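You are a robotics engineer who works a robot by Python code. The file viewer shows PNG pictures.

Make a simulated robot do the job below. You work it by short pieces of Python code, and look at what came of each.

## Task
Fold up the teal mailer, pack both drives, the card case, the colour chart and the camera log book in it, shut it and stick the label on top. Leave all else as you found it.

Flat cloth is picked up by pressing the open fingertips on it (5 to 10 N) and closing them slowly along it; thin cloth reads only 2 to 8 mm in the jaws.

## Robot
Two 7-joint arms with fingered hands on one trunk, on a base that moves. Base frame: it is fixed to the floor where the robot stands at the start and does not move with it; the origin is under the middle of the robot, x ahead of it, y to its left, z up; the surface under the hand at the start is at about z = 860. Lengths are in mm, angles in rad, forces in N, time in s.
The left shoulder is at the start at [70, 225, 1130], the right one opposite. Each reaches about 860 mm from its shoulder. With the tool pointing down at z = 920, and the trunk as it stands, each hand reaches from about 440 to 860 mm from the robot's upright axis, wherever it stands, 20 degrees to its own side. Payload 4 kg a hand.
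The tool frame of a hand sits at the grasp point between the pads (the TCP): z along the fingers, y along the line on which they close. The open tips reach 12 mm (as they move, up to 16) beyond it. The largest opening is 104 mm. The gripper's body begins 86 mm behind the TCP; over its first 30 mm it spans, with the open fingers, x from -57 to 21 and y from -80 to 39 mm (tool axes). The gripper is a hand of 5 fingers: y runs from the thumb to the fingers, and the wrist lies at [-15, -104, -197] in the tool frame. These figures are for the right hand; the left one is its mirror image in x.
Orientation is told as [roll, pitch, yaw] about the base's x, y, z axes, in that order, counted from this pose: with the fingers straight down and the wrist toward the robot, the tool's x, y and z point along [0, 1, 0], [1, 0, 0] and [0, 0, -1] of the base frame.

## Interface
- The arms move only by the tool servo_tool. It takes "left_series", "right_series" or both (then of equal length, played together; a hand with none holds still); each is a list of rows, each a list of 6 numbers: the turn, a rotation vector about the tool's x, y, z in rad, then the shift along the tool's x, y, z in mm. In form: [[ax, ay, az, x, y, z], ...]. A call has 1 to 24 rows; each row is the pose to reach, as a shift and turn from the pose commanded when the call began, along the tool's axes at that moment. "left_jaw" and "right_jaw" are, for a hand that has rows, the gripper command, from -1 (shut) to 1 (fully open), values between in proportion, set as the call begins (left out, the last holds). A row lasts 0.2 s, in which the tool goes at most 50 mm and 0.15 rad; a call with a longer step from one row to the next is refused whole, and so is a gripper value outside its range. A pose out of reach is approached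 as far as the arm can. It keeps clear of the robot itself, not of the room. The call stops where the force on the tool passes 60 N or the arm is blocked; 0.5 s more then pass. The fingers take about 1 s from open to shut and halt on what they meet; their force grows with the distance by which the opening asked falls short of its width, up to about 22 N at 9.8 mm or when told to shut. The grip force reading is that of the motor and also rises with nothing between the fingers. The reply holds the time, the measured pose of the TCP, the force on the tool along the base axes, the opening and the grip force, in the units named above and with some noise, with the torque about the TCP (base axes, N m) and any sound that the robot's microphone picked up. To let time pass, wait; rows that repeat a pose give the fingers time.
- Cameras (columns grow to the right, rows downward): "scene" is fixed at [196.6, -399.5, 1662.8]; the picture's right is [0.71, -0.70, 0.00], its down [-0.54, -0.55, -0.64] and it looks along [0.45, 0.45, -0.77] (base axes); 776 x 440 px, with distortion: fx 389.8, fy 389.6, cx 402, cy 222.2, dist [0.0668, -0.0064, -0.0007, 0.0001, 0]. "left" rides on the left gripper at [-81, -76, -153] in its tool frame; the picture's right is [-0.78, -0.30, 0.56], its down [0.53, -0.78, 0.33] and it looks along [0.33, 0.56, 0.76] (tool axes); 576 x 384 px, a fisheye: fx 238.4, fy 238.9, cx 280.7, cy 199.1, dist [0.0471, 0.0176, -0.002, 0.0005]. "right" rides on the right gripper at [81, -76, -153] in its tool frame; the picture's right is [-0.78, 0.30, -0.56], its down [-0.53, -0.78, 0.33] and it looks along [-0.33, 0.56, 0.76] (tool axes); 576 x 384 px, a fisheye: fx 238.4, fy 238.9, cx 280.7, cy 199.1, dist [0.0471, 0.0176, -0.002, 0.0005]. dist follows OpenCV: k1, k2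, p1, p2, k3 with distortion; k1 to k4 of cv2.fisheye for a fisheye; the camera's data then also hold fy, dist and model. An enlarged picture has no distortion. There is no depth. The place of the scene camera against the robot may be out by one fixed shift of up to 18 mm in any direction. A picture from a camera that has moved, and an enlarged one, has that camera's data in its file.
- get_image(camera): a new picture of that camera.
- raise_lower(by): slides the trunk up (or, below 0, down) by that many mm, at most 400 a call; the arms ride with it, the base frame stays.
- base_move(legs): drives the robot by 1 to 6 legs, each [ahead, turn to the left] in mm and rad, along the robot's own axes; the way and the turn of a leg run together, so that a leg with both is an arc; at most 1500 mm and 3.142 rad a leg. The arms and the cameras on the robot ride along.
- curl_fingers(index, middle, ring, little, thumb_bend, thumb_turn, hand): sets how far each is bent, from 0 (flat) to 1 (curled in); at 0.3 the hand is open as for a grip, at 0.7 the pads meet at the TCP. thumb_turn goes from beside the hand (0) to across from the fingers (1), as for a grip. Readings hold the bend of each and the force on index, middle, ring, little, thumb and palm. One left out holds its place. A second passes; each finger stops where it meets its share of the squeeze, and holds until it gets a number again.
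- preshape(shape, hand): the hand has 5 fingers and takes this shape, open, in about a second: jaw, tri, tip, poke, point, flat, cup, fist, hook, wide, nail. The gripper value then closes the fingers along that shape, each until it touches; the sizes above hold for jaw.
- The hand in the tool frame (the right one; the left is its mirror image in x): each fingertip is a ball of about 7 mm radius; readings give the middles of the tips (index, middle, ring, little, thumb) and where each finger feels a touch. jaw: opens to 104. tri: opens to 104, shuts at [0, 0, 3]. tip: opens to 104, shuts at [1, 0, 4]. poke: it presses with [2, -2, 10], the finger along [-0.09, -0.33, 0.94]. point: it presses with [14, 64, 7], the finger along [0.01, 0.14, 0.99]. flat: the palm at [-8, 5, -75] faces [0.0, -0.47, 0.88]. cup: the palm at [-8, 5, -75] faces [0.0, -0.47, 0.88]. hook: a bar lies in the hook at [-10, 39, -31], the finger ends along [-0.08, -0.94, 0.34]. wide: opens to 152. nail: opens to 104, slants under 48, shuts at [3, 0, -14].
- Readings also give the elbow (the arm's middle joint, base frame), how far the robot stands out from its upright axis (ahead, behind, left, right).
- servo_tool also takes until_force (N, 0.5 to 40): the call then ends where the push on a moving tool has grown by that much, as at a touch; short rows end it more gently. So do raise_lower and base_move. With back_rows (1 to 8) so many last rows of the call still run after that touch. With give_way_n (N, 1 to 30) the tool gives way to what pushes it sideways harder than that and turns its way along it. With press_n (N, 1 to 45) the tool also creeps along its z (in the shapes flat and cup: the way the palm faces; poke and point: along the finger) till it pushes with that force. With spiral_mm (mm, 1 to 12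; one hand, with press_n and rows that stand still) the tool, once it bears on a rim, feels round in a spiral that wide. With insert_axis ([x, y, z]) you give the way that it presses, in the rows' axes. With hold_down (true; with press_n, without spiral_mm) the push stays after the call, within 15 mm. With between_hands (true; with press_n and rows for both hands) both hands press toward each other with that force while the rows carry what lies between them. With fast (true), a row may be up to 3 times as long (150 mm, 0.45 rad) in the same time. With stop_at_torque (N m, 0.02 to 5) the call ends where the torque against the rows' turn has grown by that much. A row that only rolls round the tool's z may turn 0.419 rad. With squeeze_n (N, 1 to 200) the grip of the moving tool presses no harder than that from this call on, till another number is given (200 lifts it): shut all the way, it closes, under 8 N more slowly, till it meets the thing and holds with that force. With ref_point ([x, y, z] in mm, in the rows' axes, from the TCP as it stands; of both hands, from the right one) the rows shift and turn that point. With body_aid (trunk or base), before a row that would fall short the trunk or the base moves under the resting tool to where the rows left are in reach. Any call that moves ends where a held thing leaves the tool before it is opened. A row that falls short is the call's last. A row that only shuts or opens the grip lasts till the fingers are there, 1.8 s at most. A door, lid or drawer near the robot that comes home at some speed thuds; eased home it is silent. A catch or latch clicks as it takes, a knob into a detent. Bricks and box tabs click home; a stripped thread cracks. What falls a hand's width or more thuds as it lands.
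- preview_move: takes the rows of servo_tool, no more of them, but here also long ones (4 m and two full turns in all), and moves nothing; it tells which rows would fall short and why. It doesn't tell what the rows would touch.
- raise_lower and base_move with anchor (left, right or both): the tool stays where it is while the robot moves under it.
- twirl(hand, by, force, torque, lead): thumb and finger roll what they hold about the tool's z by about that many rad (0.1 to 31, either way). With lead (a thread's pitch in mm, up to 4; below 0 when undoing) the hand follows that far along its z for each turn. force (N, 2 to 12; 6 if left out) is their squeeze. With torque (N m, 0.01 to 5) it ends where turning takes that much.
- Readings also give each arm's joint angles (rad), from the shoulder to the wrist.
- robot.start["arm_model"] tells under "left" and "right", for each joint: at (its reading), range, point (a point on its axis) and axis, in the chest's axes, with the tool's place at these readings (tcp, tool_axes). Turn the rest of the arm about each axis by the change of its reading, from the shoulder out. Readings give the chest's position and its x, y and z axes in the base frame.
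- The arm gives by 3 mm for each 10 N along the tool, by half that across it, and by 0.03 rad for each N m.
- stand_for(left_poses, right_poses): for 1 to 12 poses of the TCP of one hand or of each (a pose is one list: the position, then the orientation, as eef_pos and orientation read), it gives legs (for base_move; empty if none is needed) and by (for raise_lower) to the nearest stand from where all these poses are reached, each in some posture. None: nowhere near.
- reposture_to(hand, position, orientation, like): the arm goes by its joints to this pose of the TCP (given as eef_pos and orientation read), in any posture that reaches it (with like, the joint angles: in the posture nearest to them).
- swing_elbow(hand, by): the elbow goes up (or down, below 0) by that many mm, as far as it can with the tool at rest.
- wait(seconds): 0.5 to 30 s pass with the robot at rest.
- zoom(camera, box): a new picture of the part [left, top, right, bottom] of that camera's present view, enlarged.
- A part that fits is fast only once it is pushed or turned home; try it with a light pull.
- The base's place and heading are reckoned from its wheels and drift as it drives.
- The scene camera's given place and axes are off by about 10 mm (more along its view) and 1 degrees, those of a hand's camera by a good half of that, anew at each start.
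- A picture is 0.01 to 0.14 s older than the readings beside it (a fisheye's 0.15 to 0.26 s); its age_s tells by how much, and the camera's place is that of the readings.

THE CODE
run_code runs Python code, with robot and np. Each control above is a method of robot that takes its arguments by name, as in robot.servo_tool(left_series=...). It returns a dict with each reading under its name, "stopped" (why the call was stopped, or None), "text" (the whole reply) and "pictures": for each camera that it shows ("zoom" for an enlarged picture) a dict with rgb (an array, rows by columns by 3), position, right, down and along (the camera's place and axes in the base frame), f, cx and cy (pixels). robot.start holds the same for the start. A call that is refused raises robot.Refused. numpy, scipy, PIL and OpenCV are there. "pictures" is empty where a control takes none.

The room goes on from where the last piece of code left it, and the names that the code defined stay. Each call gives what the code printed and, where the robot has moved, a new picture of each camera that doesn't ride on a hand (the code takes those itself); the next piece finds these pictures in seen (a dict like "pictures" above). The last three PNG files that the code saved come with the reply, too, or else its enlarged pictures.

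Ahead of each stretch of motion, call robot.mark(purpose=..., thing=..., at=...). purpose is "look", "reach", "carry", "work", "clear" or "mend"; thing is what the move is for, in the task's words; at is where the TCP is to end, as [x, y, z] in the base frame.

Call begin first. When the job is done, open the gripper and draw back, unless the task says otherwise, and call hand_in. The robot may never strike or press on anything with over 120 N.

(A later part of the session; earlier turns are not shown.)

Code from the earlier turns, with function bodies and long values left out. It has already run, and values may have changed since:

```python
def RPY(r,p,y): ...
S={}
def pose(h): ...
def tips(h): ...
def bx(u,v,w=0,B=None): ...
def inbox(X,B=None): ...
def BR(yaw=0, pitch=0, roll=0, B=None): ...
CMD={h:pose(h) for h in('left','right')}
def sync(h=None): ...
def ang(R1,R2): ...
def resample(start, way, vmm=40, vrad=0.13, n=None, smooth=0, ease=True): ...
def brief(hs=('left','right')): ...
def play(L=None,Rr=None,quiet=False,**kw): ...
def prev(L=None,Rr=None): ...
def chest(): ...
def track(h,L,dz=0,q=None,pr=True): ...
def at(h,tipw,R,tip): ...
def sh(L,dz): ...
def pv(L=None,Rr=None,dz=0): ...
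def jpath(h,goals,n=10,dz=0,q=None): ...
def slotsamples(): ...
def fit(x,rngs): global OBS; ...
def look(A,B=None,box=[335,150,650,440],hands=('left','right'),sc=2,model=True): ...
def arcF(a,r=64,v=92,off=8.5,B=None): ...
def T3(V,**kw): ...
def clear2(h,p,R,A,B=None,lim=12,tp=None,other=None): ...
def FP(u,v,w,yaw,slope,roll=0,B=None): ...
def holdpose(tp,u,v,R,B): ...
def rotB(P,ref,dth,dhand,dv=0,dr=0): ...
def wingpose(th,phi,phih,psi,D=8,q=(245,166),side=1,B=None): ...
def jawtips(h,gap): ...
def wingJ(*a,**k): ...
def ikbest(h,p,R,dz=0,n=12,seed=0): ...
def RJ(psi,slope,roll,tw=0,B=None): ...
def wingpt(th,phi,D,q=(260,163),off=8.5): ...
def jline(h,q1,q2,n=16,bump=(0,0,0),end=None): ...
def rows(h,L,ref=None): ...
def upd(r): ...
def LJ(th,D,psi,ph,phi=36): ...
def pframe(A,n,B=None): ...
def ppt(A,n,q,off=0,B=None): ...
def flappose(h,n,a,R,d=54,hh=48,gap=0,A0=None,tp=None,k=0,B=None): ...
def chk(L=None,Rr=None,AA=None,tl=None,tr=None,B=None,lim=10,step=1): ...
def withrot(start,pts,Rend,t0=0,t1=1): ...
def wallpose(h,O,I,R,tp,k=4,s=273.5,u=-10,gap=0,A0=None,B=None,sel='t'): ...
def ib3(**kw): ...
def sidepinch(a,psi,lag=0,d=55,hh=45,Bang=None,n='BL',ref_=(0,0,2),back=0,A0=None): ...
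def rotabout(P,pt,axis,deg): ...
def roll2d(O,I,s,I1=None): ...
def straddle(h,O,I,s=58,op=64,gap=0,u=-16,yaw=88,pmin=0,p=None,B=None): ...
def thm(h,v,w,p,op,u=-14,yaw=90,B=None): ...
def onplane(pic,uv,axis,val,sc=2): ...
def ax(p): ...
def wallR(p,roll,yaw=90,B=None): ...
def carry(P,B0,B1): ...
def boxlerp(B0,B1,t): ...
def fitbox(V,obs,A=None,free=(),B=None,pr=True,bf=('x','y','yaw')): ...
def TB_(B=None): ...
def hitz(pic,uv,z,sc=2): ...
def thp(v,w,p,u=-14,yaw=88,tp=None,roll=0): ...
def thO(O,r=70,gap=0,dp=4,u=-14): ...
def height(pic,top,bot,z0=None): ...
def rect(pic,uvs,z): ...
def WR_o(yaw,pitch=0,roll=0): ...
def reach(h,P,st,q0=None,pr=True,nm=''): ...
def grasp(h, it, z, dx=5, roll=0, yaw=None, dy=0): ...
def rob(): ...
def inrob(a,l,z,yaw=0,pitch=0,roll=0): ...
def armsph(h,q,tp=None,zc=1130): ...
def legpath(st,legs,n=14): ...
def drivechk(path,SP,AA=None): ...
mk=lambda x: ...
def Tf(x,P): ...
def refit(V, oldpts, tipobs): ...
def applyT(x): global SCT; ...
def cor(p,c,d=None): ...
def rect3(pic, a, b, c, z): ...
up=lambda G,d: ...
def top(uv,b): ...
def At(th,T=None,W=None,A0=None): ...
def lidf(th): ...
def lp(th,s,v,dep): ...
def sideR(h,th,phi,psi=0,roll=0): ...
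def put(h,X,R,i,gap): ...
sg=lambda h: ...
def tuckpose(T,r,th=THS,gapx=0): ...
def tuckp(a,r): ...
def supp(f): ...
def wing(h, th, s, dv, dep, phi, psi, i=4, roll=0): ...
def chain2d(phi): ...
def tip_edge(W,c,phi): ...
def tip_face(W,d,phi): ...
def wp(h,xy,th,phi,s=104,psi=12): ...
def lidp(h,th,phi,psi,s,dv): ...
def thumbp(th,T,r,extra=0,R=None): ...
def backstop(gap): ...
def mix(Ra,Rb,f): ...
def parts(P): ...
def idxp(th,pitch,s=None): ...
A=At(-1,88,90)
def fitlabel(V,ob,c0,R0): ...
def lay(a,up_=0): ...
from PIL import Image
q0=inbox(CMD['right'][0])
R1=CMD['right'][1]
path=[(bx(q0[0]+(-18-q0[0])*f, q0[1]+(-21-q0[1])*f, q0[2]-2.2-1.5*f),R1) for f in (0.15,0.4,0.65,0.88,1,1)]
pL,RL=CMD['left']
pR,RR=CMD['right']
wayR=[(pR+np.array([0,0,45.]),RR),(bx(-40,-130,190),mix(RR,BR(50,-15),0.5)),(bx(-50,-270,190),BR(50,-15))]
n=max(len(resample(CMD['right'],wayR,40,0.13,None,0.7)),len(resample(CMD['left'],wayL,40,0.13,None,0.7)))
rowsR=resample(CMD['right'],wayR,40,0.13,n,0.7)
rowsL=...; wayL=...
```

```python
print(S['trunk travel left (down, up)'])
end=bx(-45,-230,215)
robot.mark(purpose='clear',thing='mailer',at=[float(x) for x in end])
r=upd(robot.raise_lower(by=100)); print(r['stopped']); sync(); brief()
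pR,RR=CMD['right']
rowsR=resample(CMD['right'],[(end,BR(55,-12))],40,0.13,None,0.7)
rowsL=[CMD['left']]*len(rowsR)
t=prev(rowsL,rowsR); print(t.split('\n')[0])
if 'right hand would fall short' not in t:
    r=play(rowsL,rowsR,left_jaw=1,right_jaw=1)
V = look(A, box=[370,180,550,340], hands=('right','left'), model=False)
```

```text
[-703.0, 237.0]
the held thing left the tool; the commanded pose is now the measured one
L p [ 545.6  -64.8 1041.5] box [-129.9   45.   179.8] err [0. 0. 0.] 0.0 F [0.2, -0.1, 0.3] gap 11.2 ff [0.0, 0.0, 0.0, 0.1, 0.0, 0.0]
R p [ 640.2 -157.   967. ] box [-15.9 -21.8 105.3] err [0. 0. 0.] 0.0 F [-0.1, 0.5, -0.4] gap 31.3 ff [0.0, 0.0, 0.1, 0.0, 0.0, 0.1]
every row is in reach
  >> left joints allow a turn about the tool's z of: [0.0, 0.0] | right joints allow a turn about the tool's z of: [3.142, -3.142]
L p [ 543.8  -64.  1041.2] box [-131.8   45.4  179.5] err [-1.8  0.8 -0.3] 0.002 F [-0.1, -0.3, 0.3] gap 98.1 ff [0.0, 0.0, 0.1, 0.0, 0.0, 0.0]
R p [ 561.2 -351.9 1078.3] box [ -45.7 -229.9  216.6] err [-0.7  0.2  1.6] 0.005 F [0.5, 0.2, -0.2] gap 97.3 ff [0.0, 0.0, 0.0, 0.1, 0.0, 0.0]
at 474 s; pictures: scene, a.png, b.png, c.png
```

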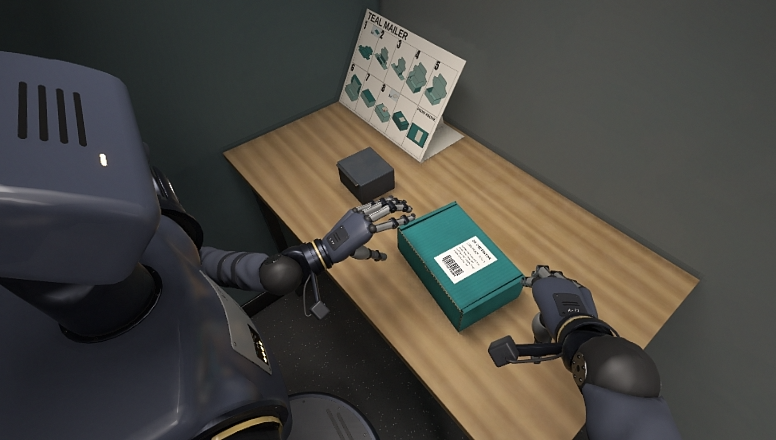

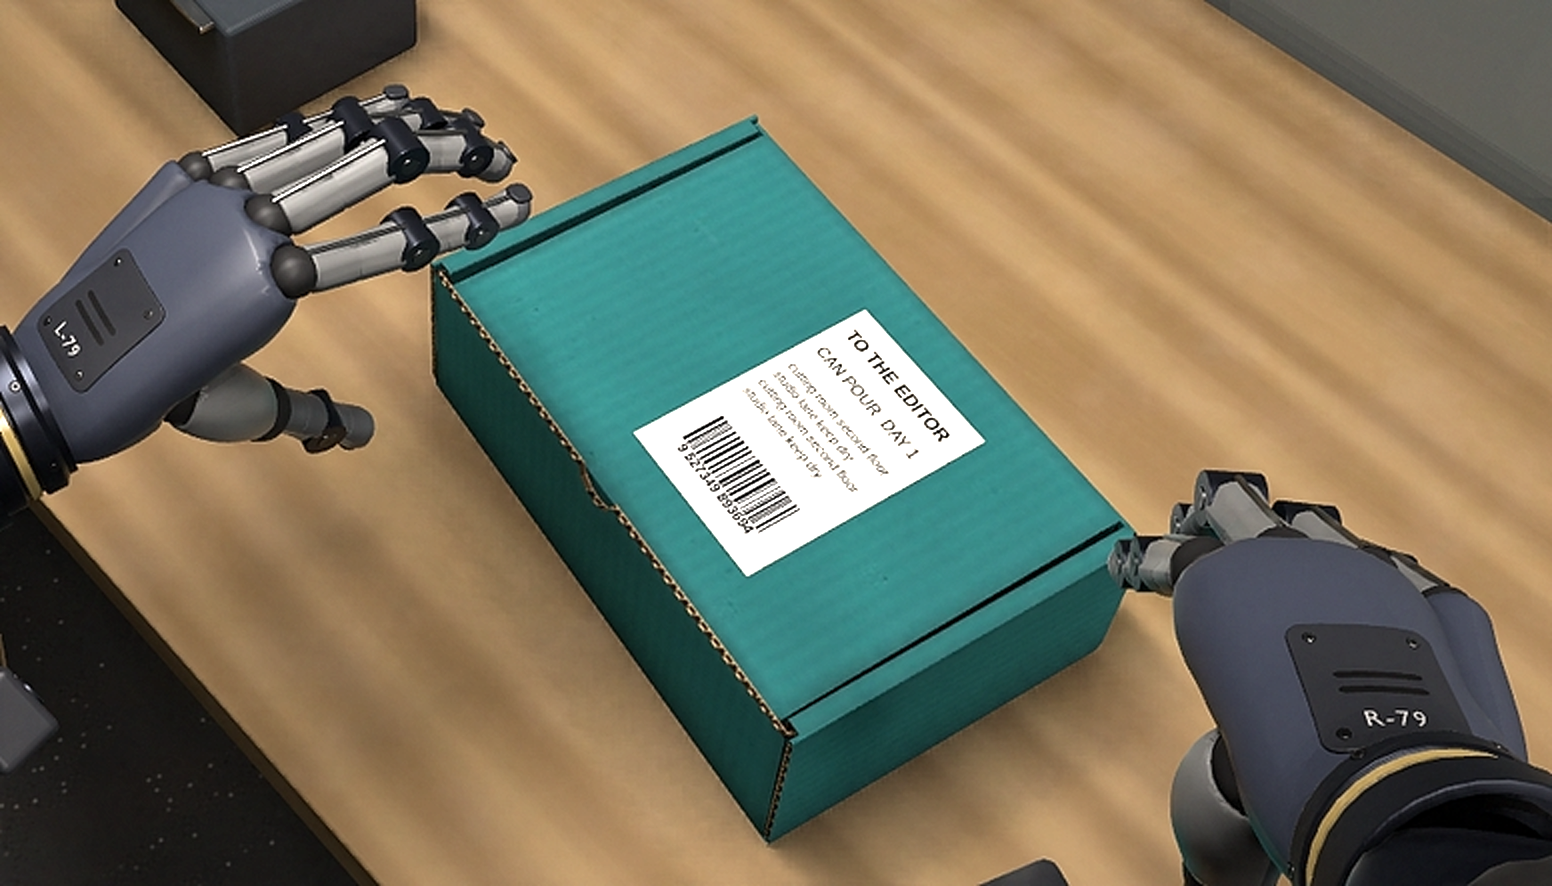

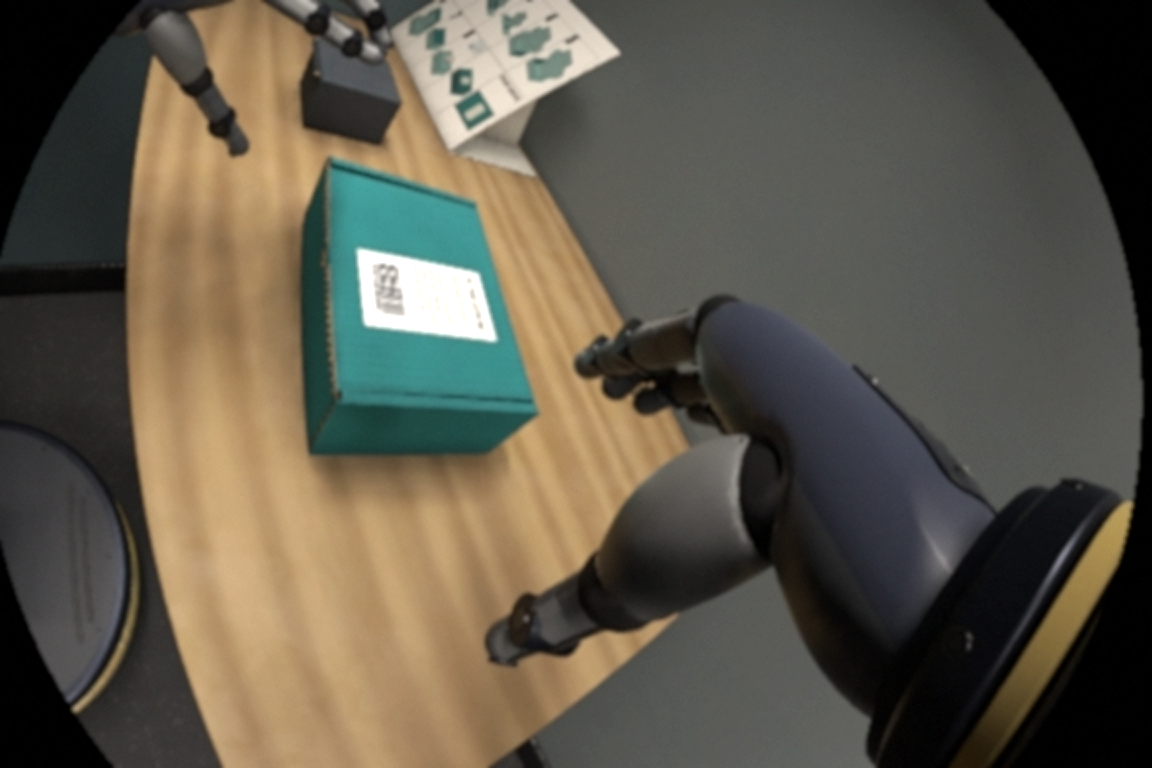

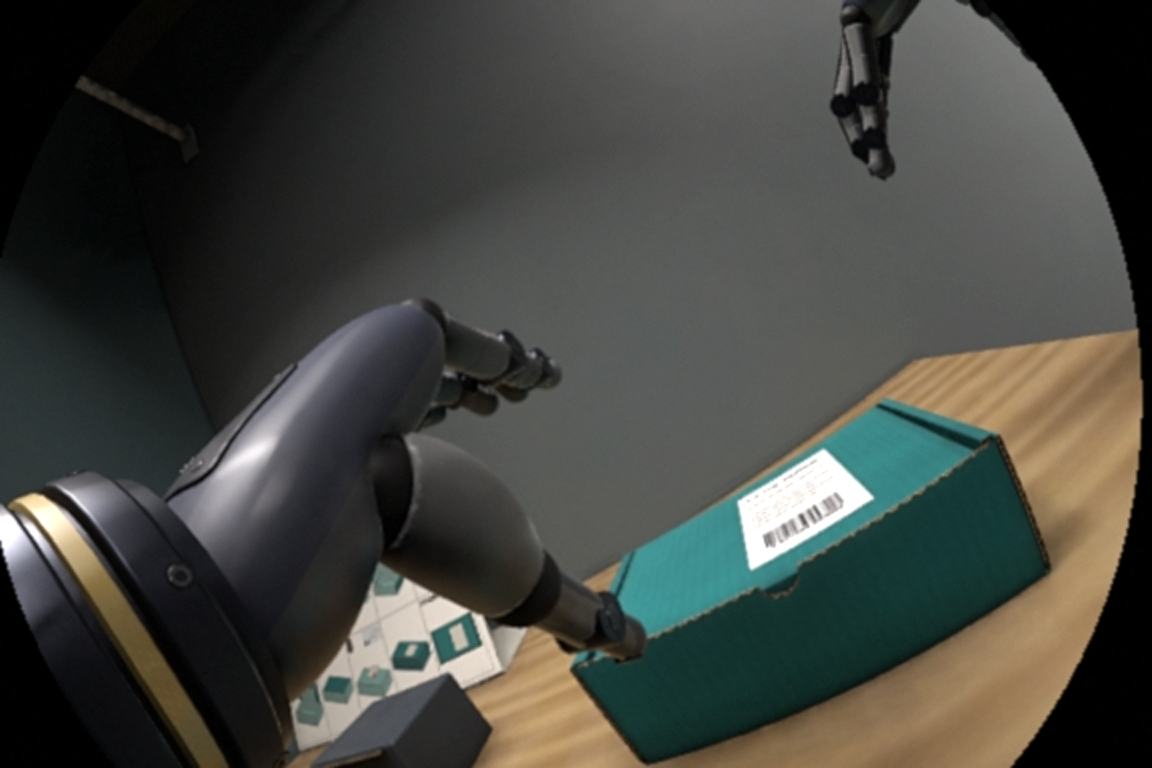

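```python
robot.mark(purpose='clear',thing='mailer',at=[float(x) for x in pose('left')[0]+np.array([0,0,90.])])
r=upd(robot.raise_lower(by=90)); print(r['stopped']); sync(); brief()
print(np.round([inbox(t) for t in tips('left')]))
now=np.array(robot.get_image(camera='scene')['pictures']['scene']['rgb']); st=np.array(robot.start['pictures']['scene']['rgb'])
Image.fromarray(np.concatenate([st,now],0).astype(np.uint8)).resize((776*3//2,880*3//2),Image.LANCZOS).save('c.png')
V = look(A, box=[370,180,550,340], hands=('left',), model=False)
```

```text
None
L p [ 544.4  -64.8 1130.1] box [-131.    44.7  268.4] err [0. 0. 0.] 0.0 F [-0.4, -0.1, 0.0] gap 98.1 ff [0.0, 0.1, 0.0, 0.0, 0.0, 0.1]
R p [ 561.8 -351.4 1165.5] box [ -45.3 -229.3  303.8] err [0. 0. 0.] 0.0 F [-0.3, 0.2, 0.1] gap 97.3 ff [0.0, 0.0, 0.0, 0.0, 0.0, 0.0]
[[-100.   37.  312.]
 [ -96.   55.  316.]
 [-100.   71.  320.]
 [-117.   88.  328.]
 [-160.   46.  217.]]
at 481 s; pictures: scene, c.png, a.png, b.png
```

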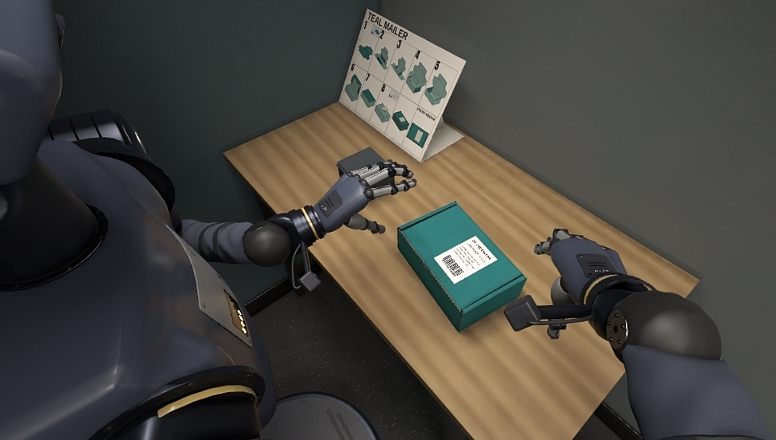

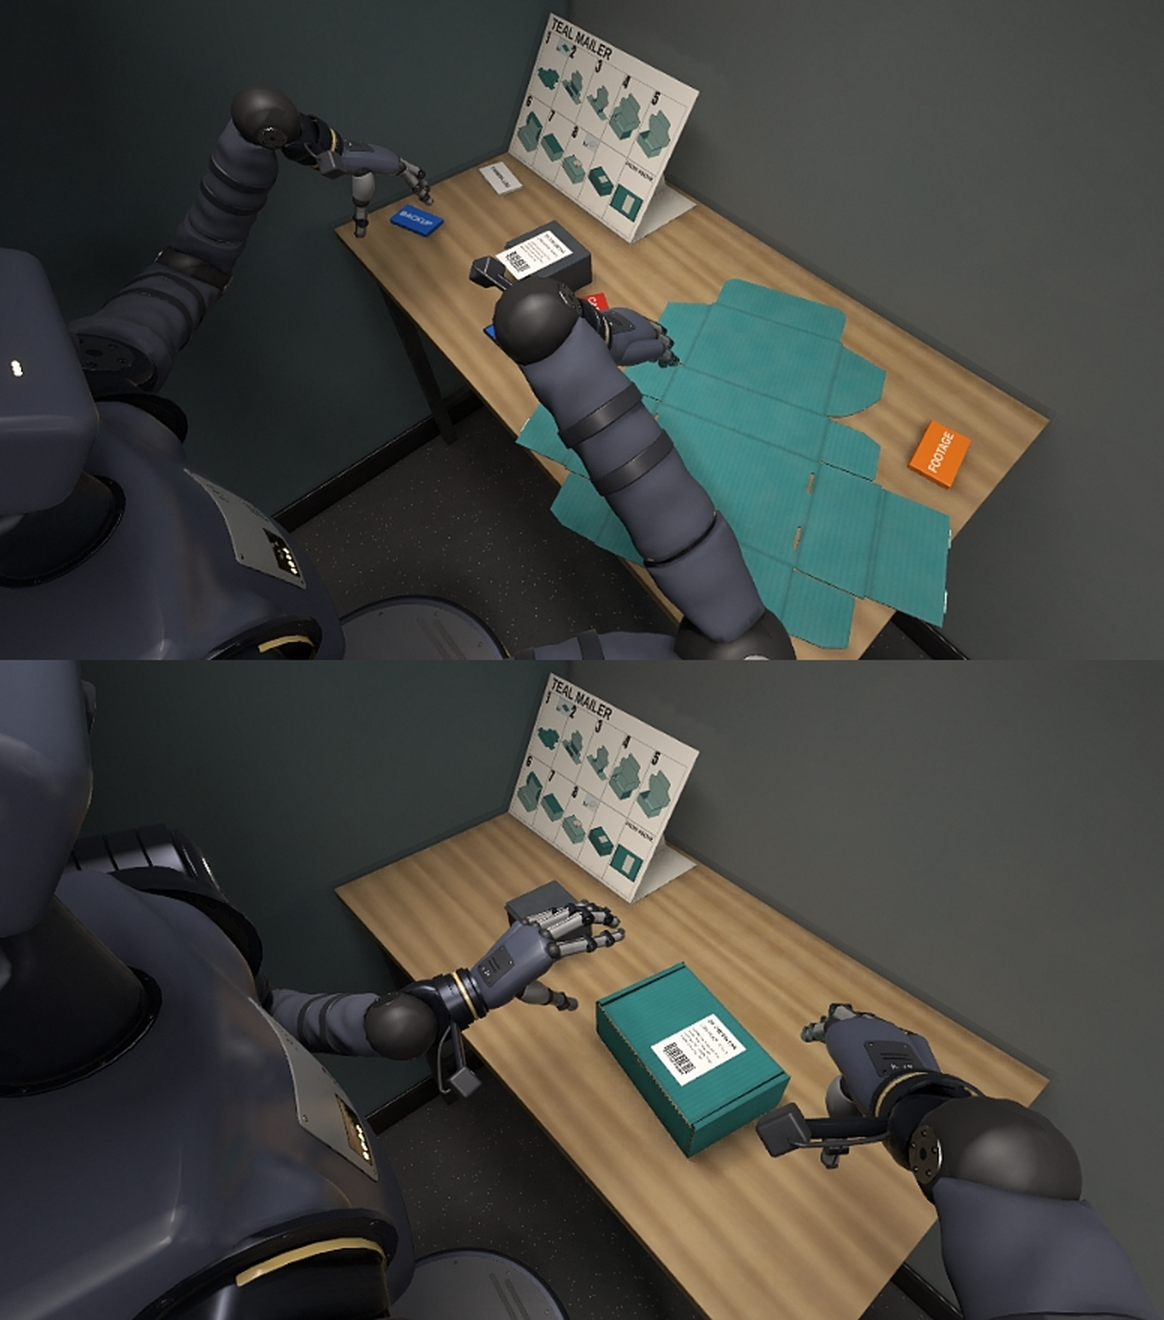

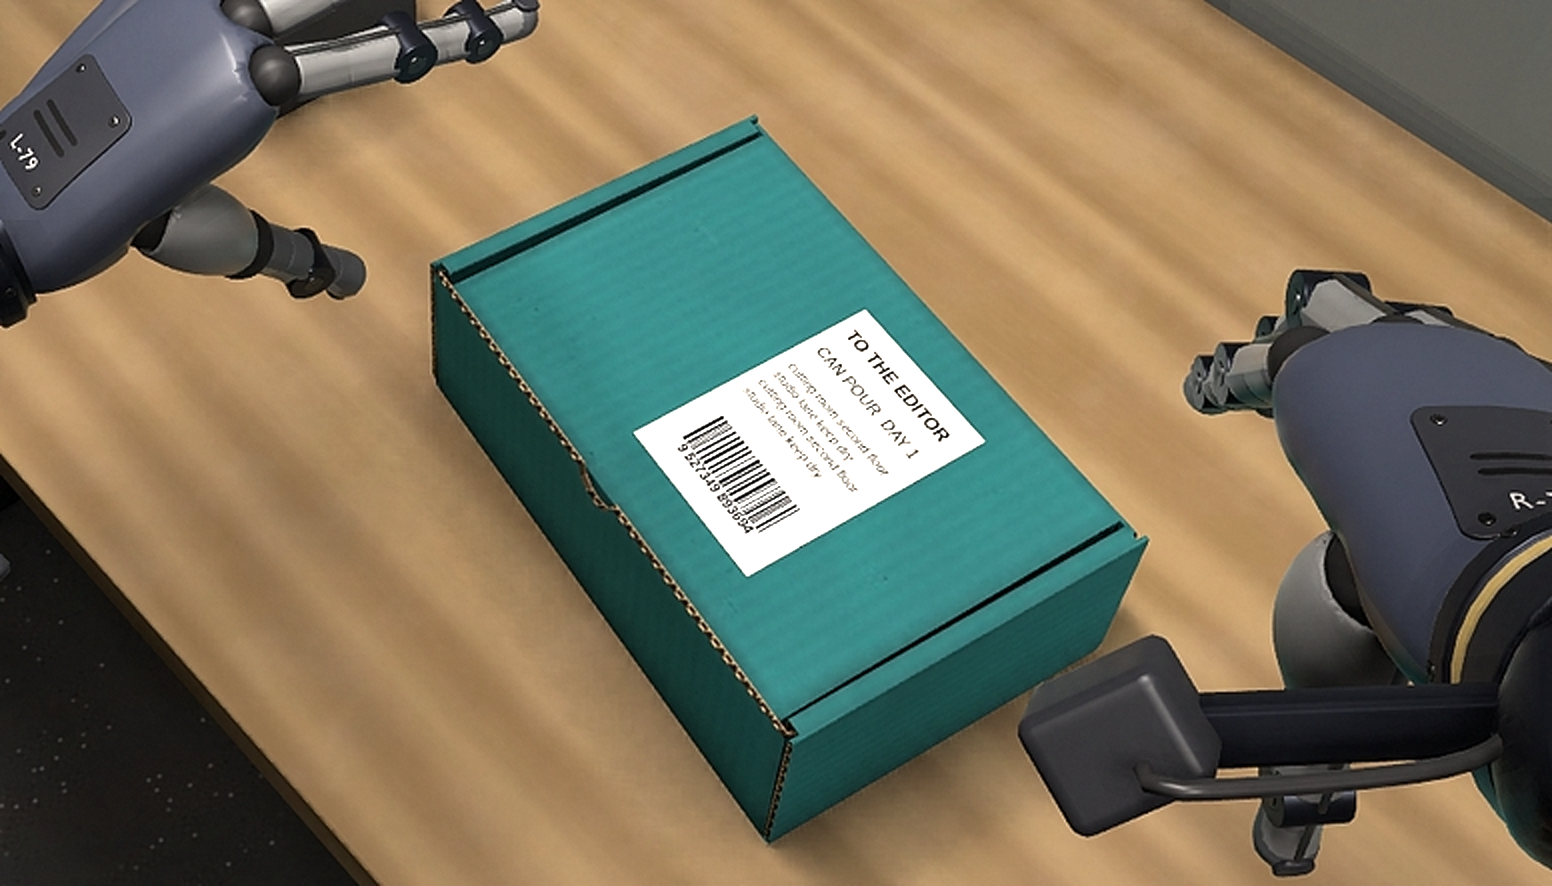

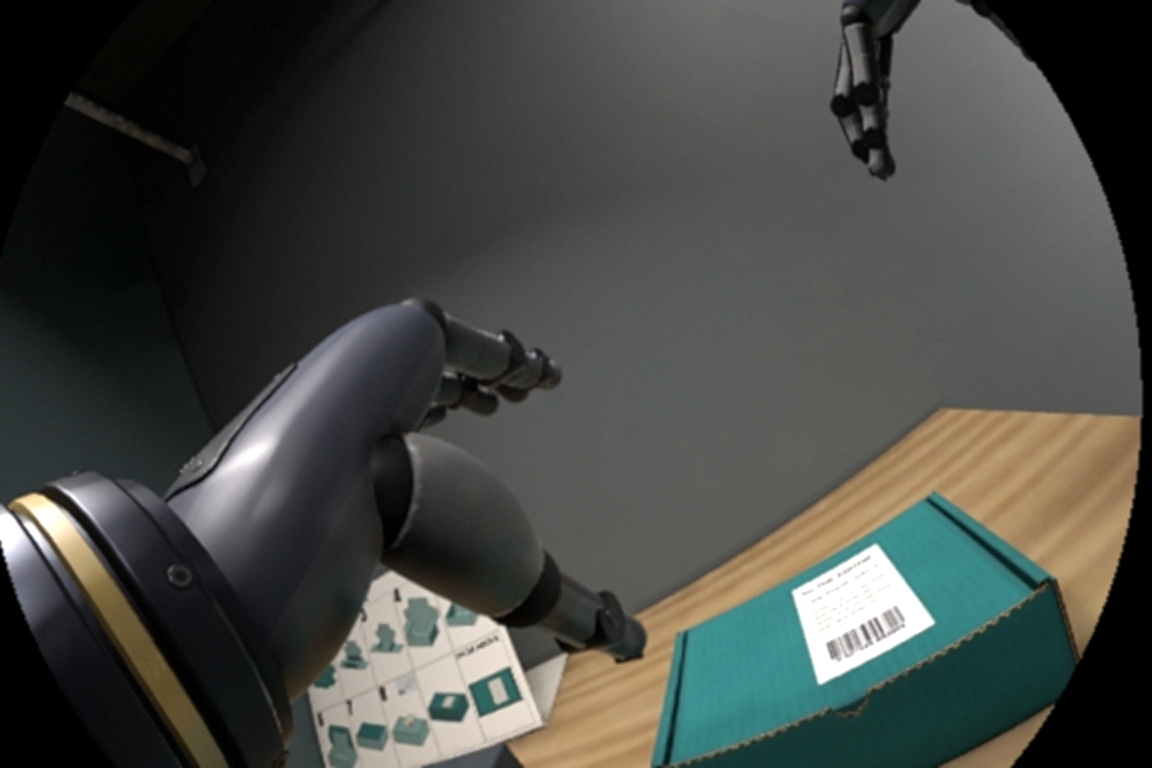

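Request:
hand_in()

```text
Handed in.
```

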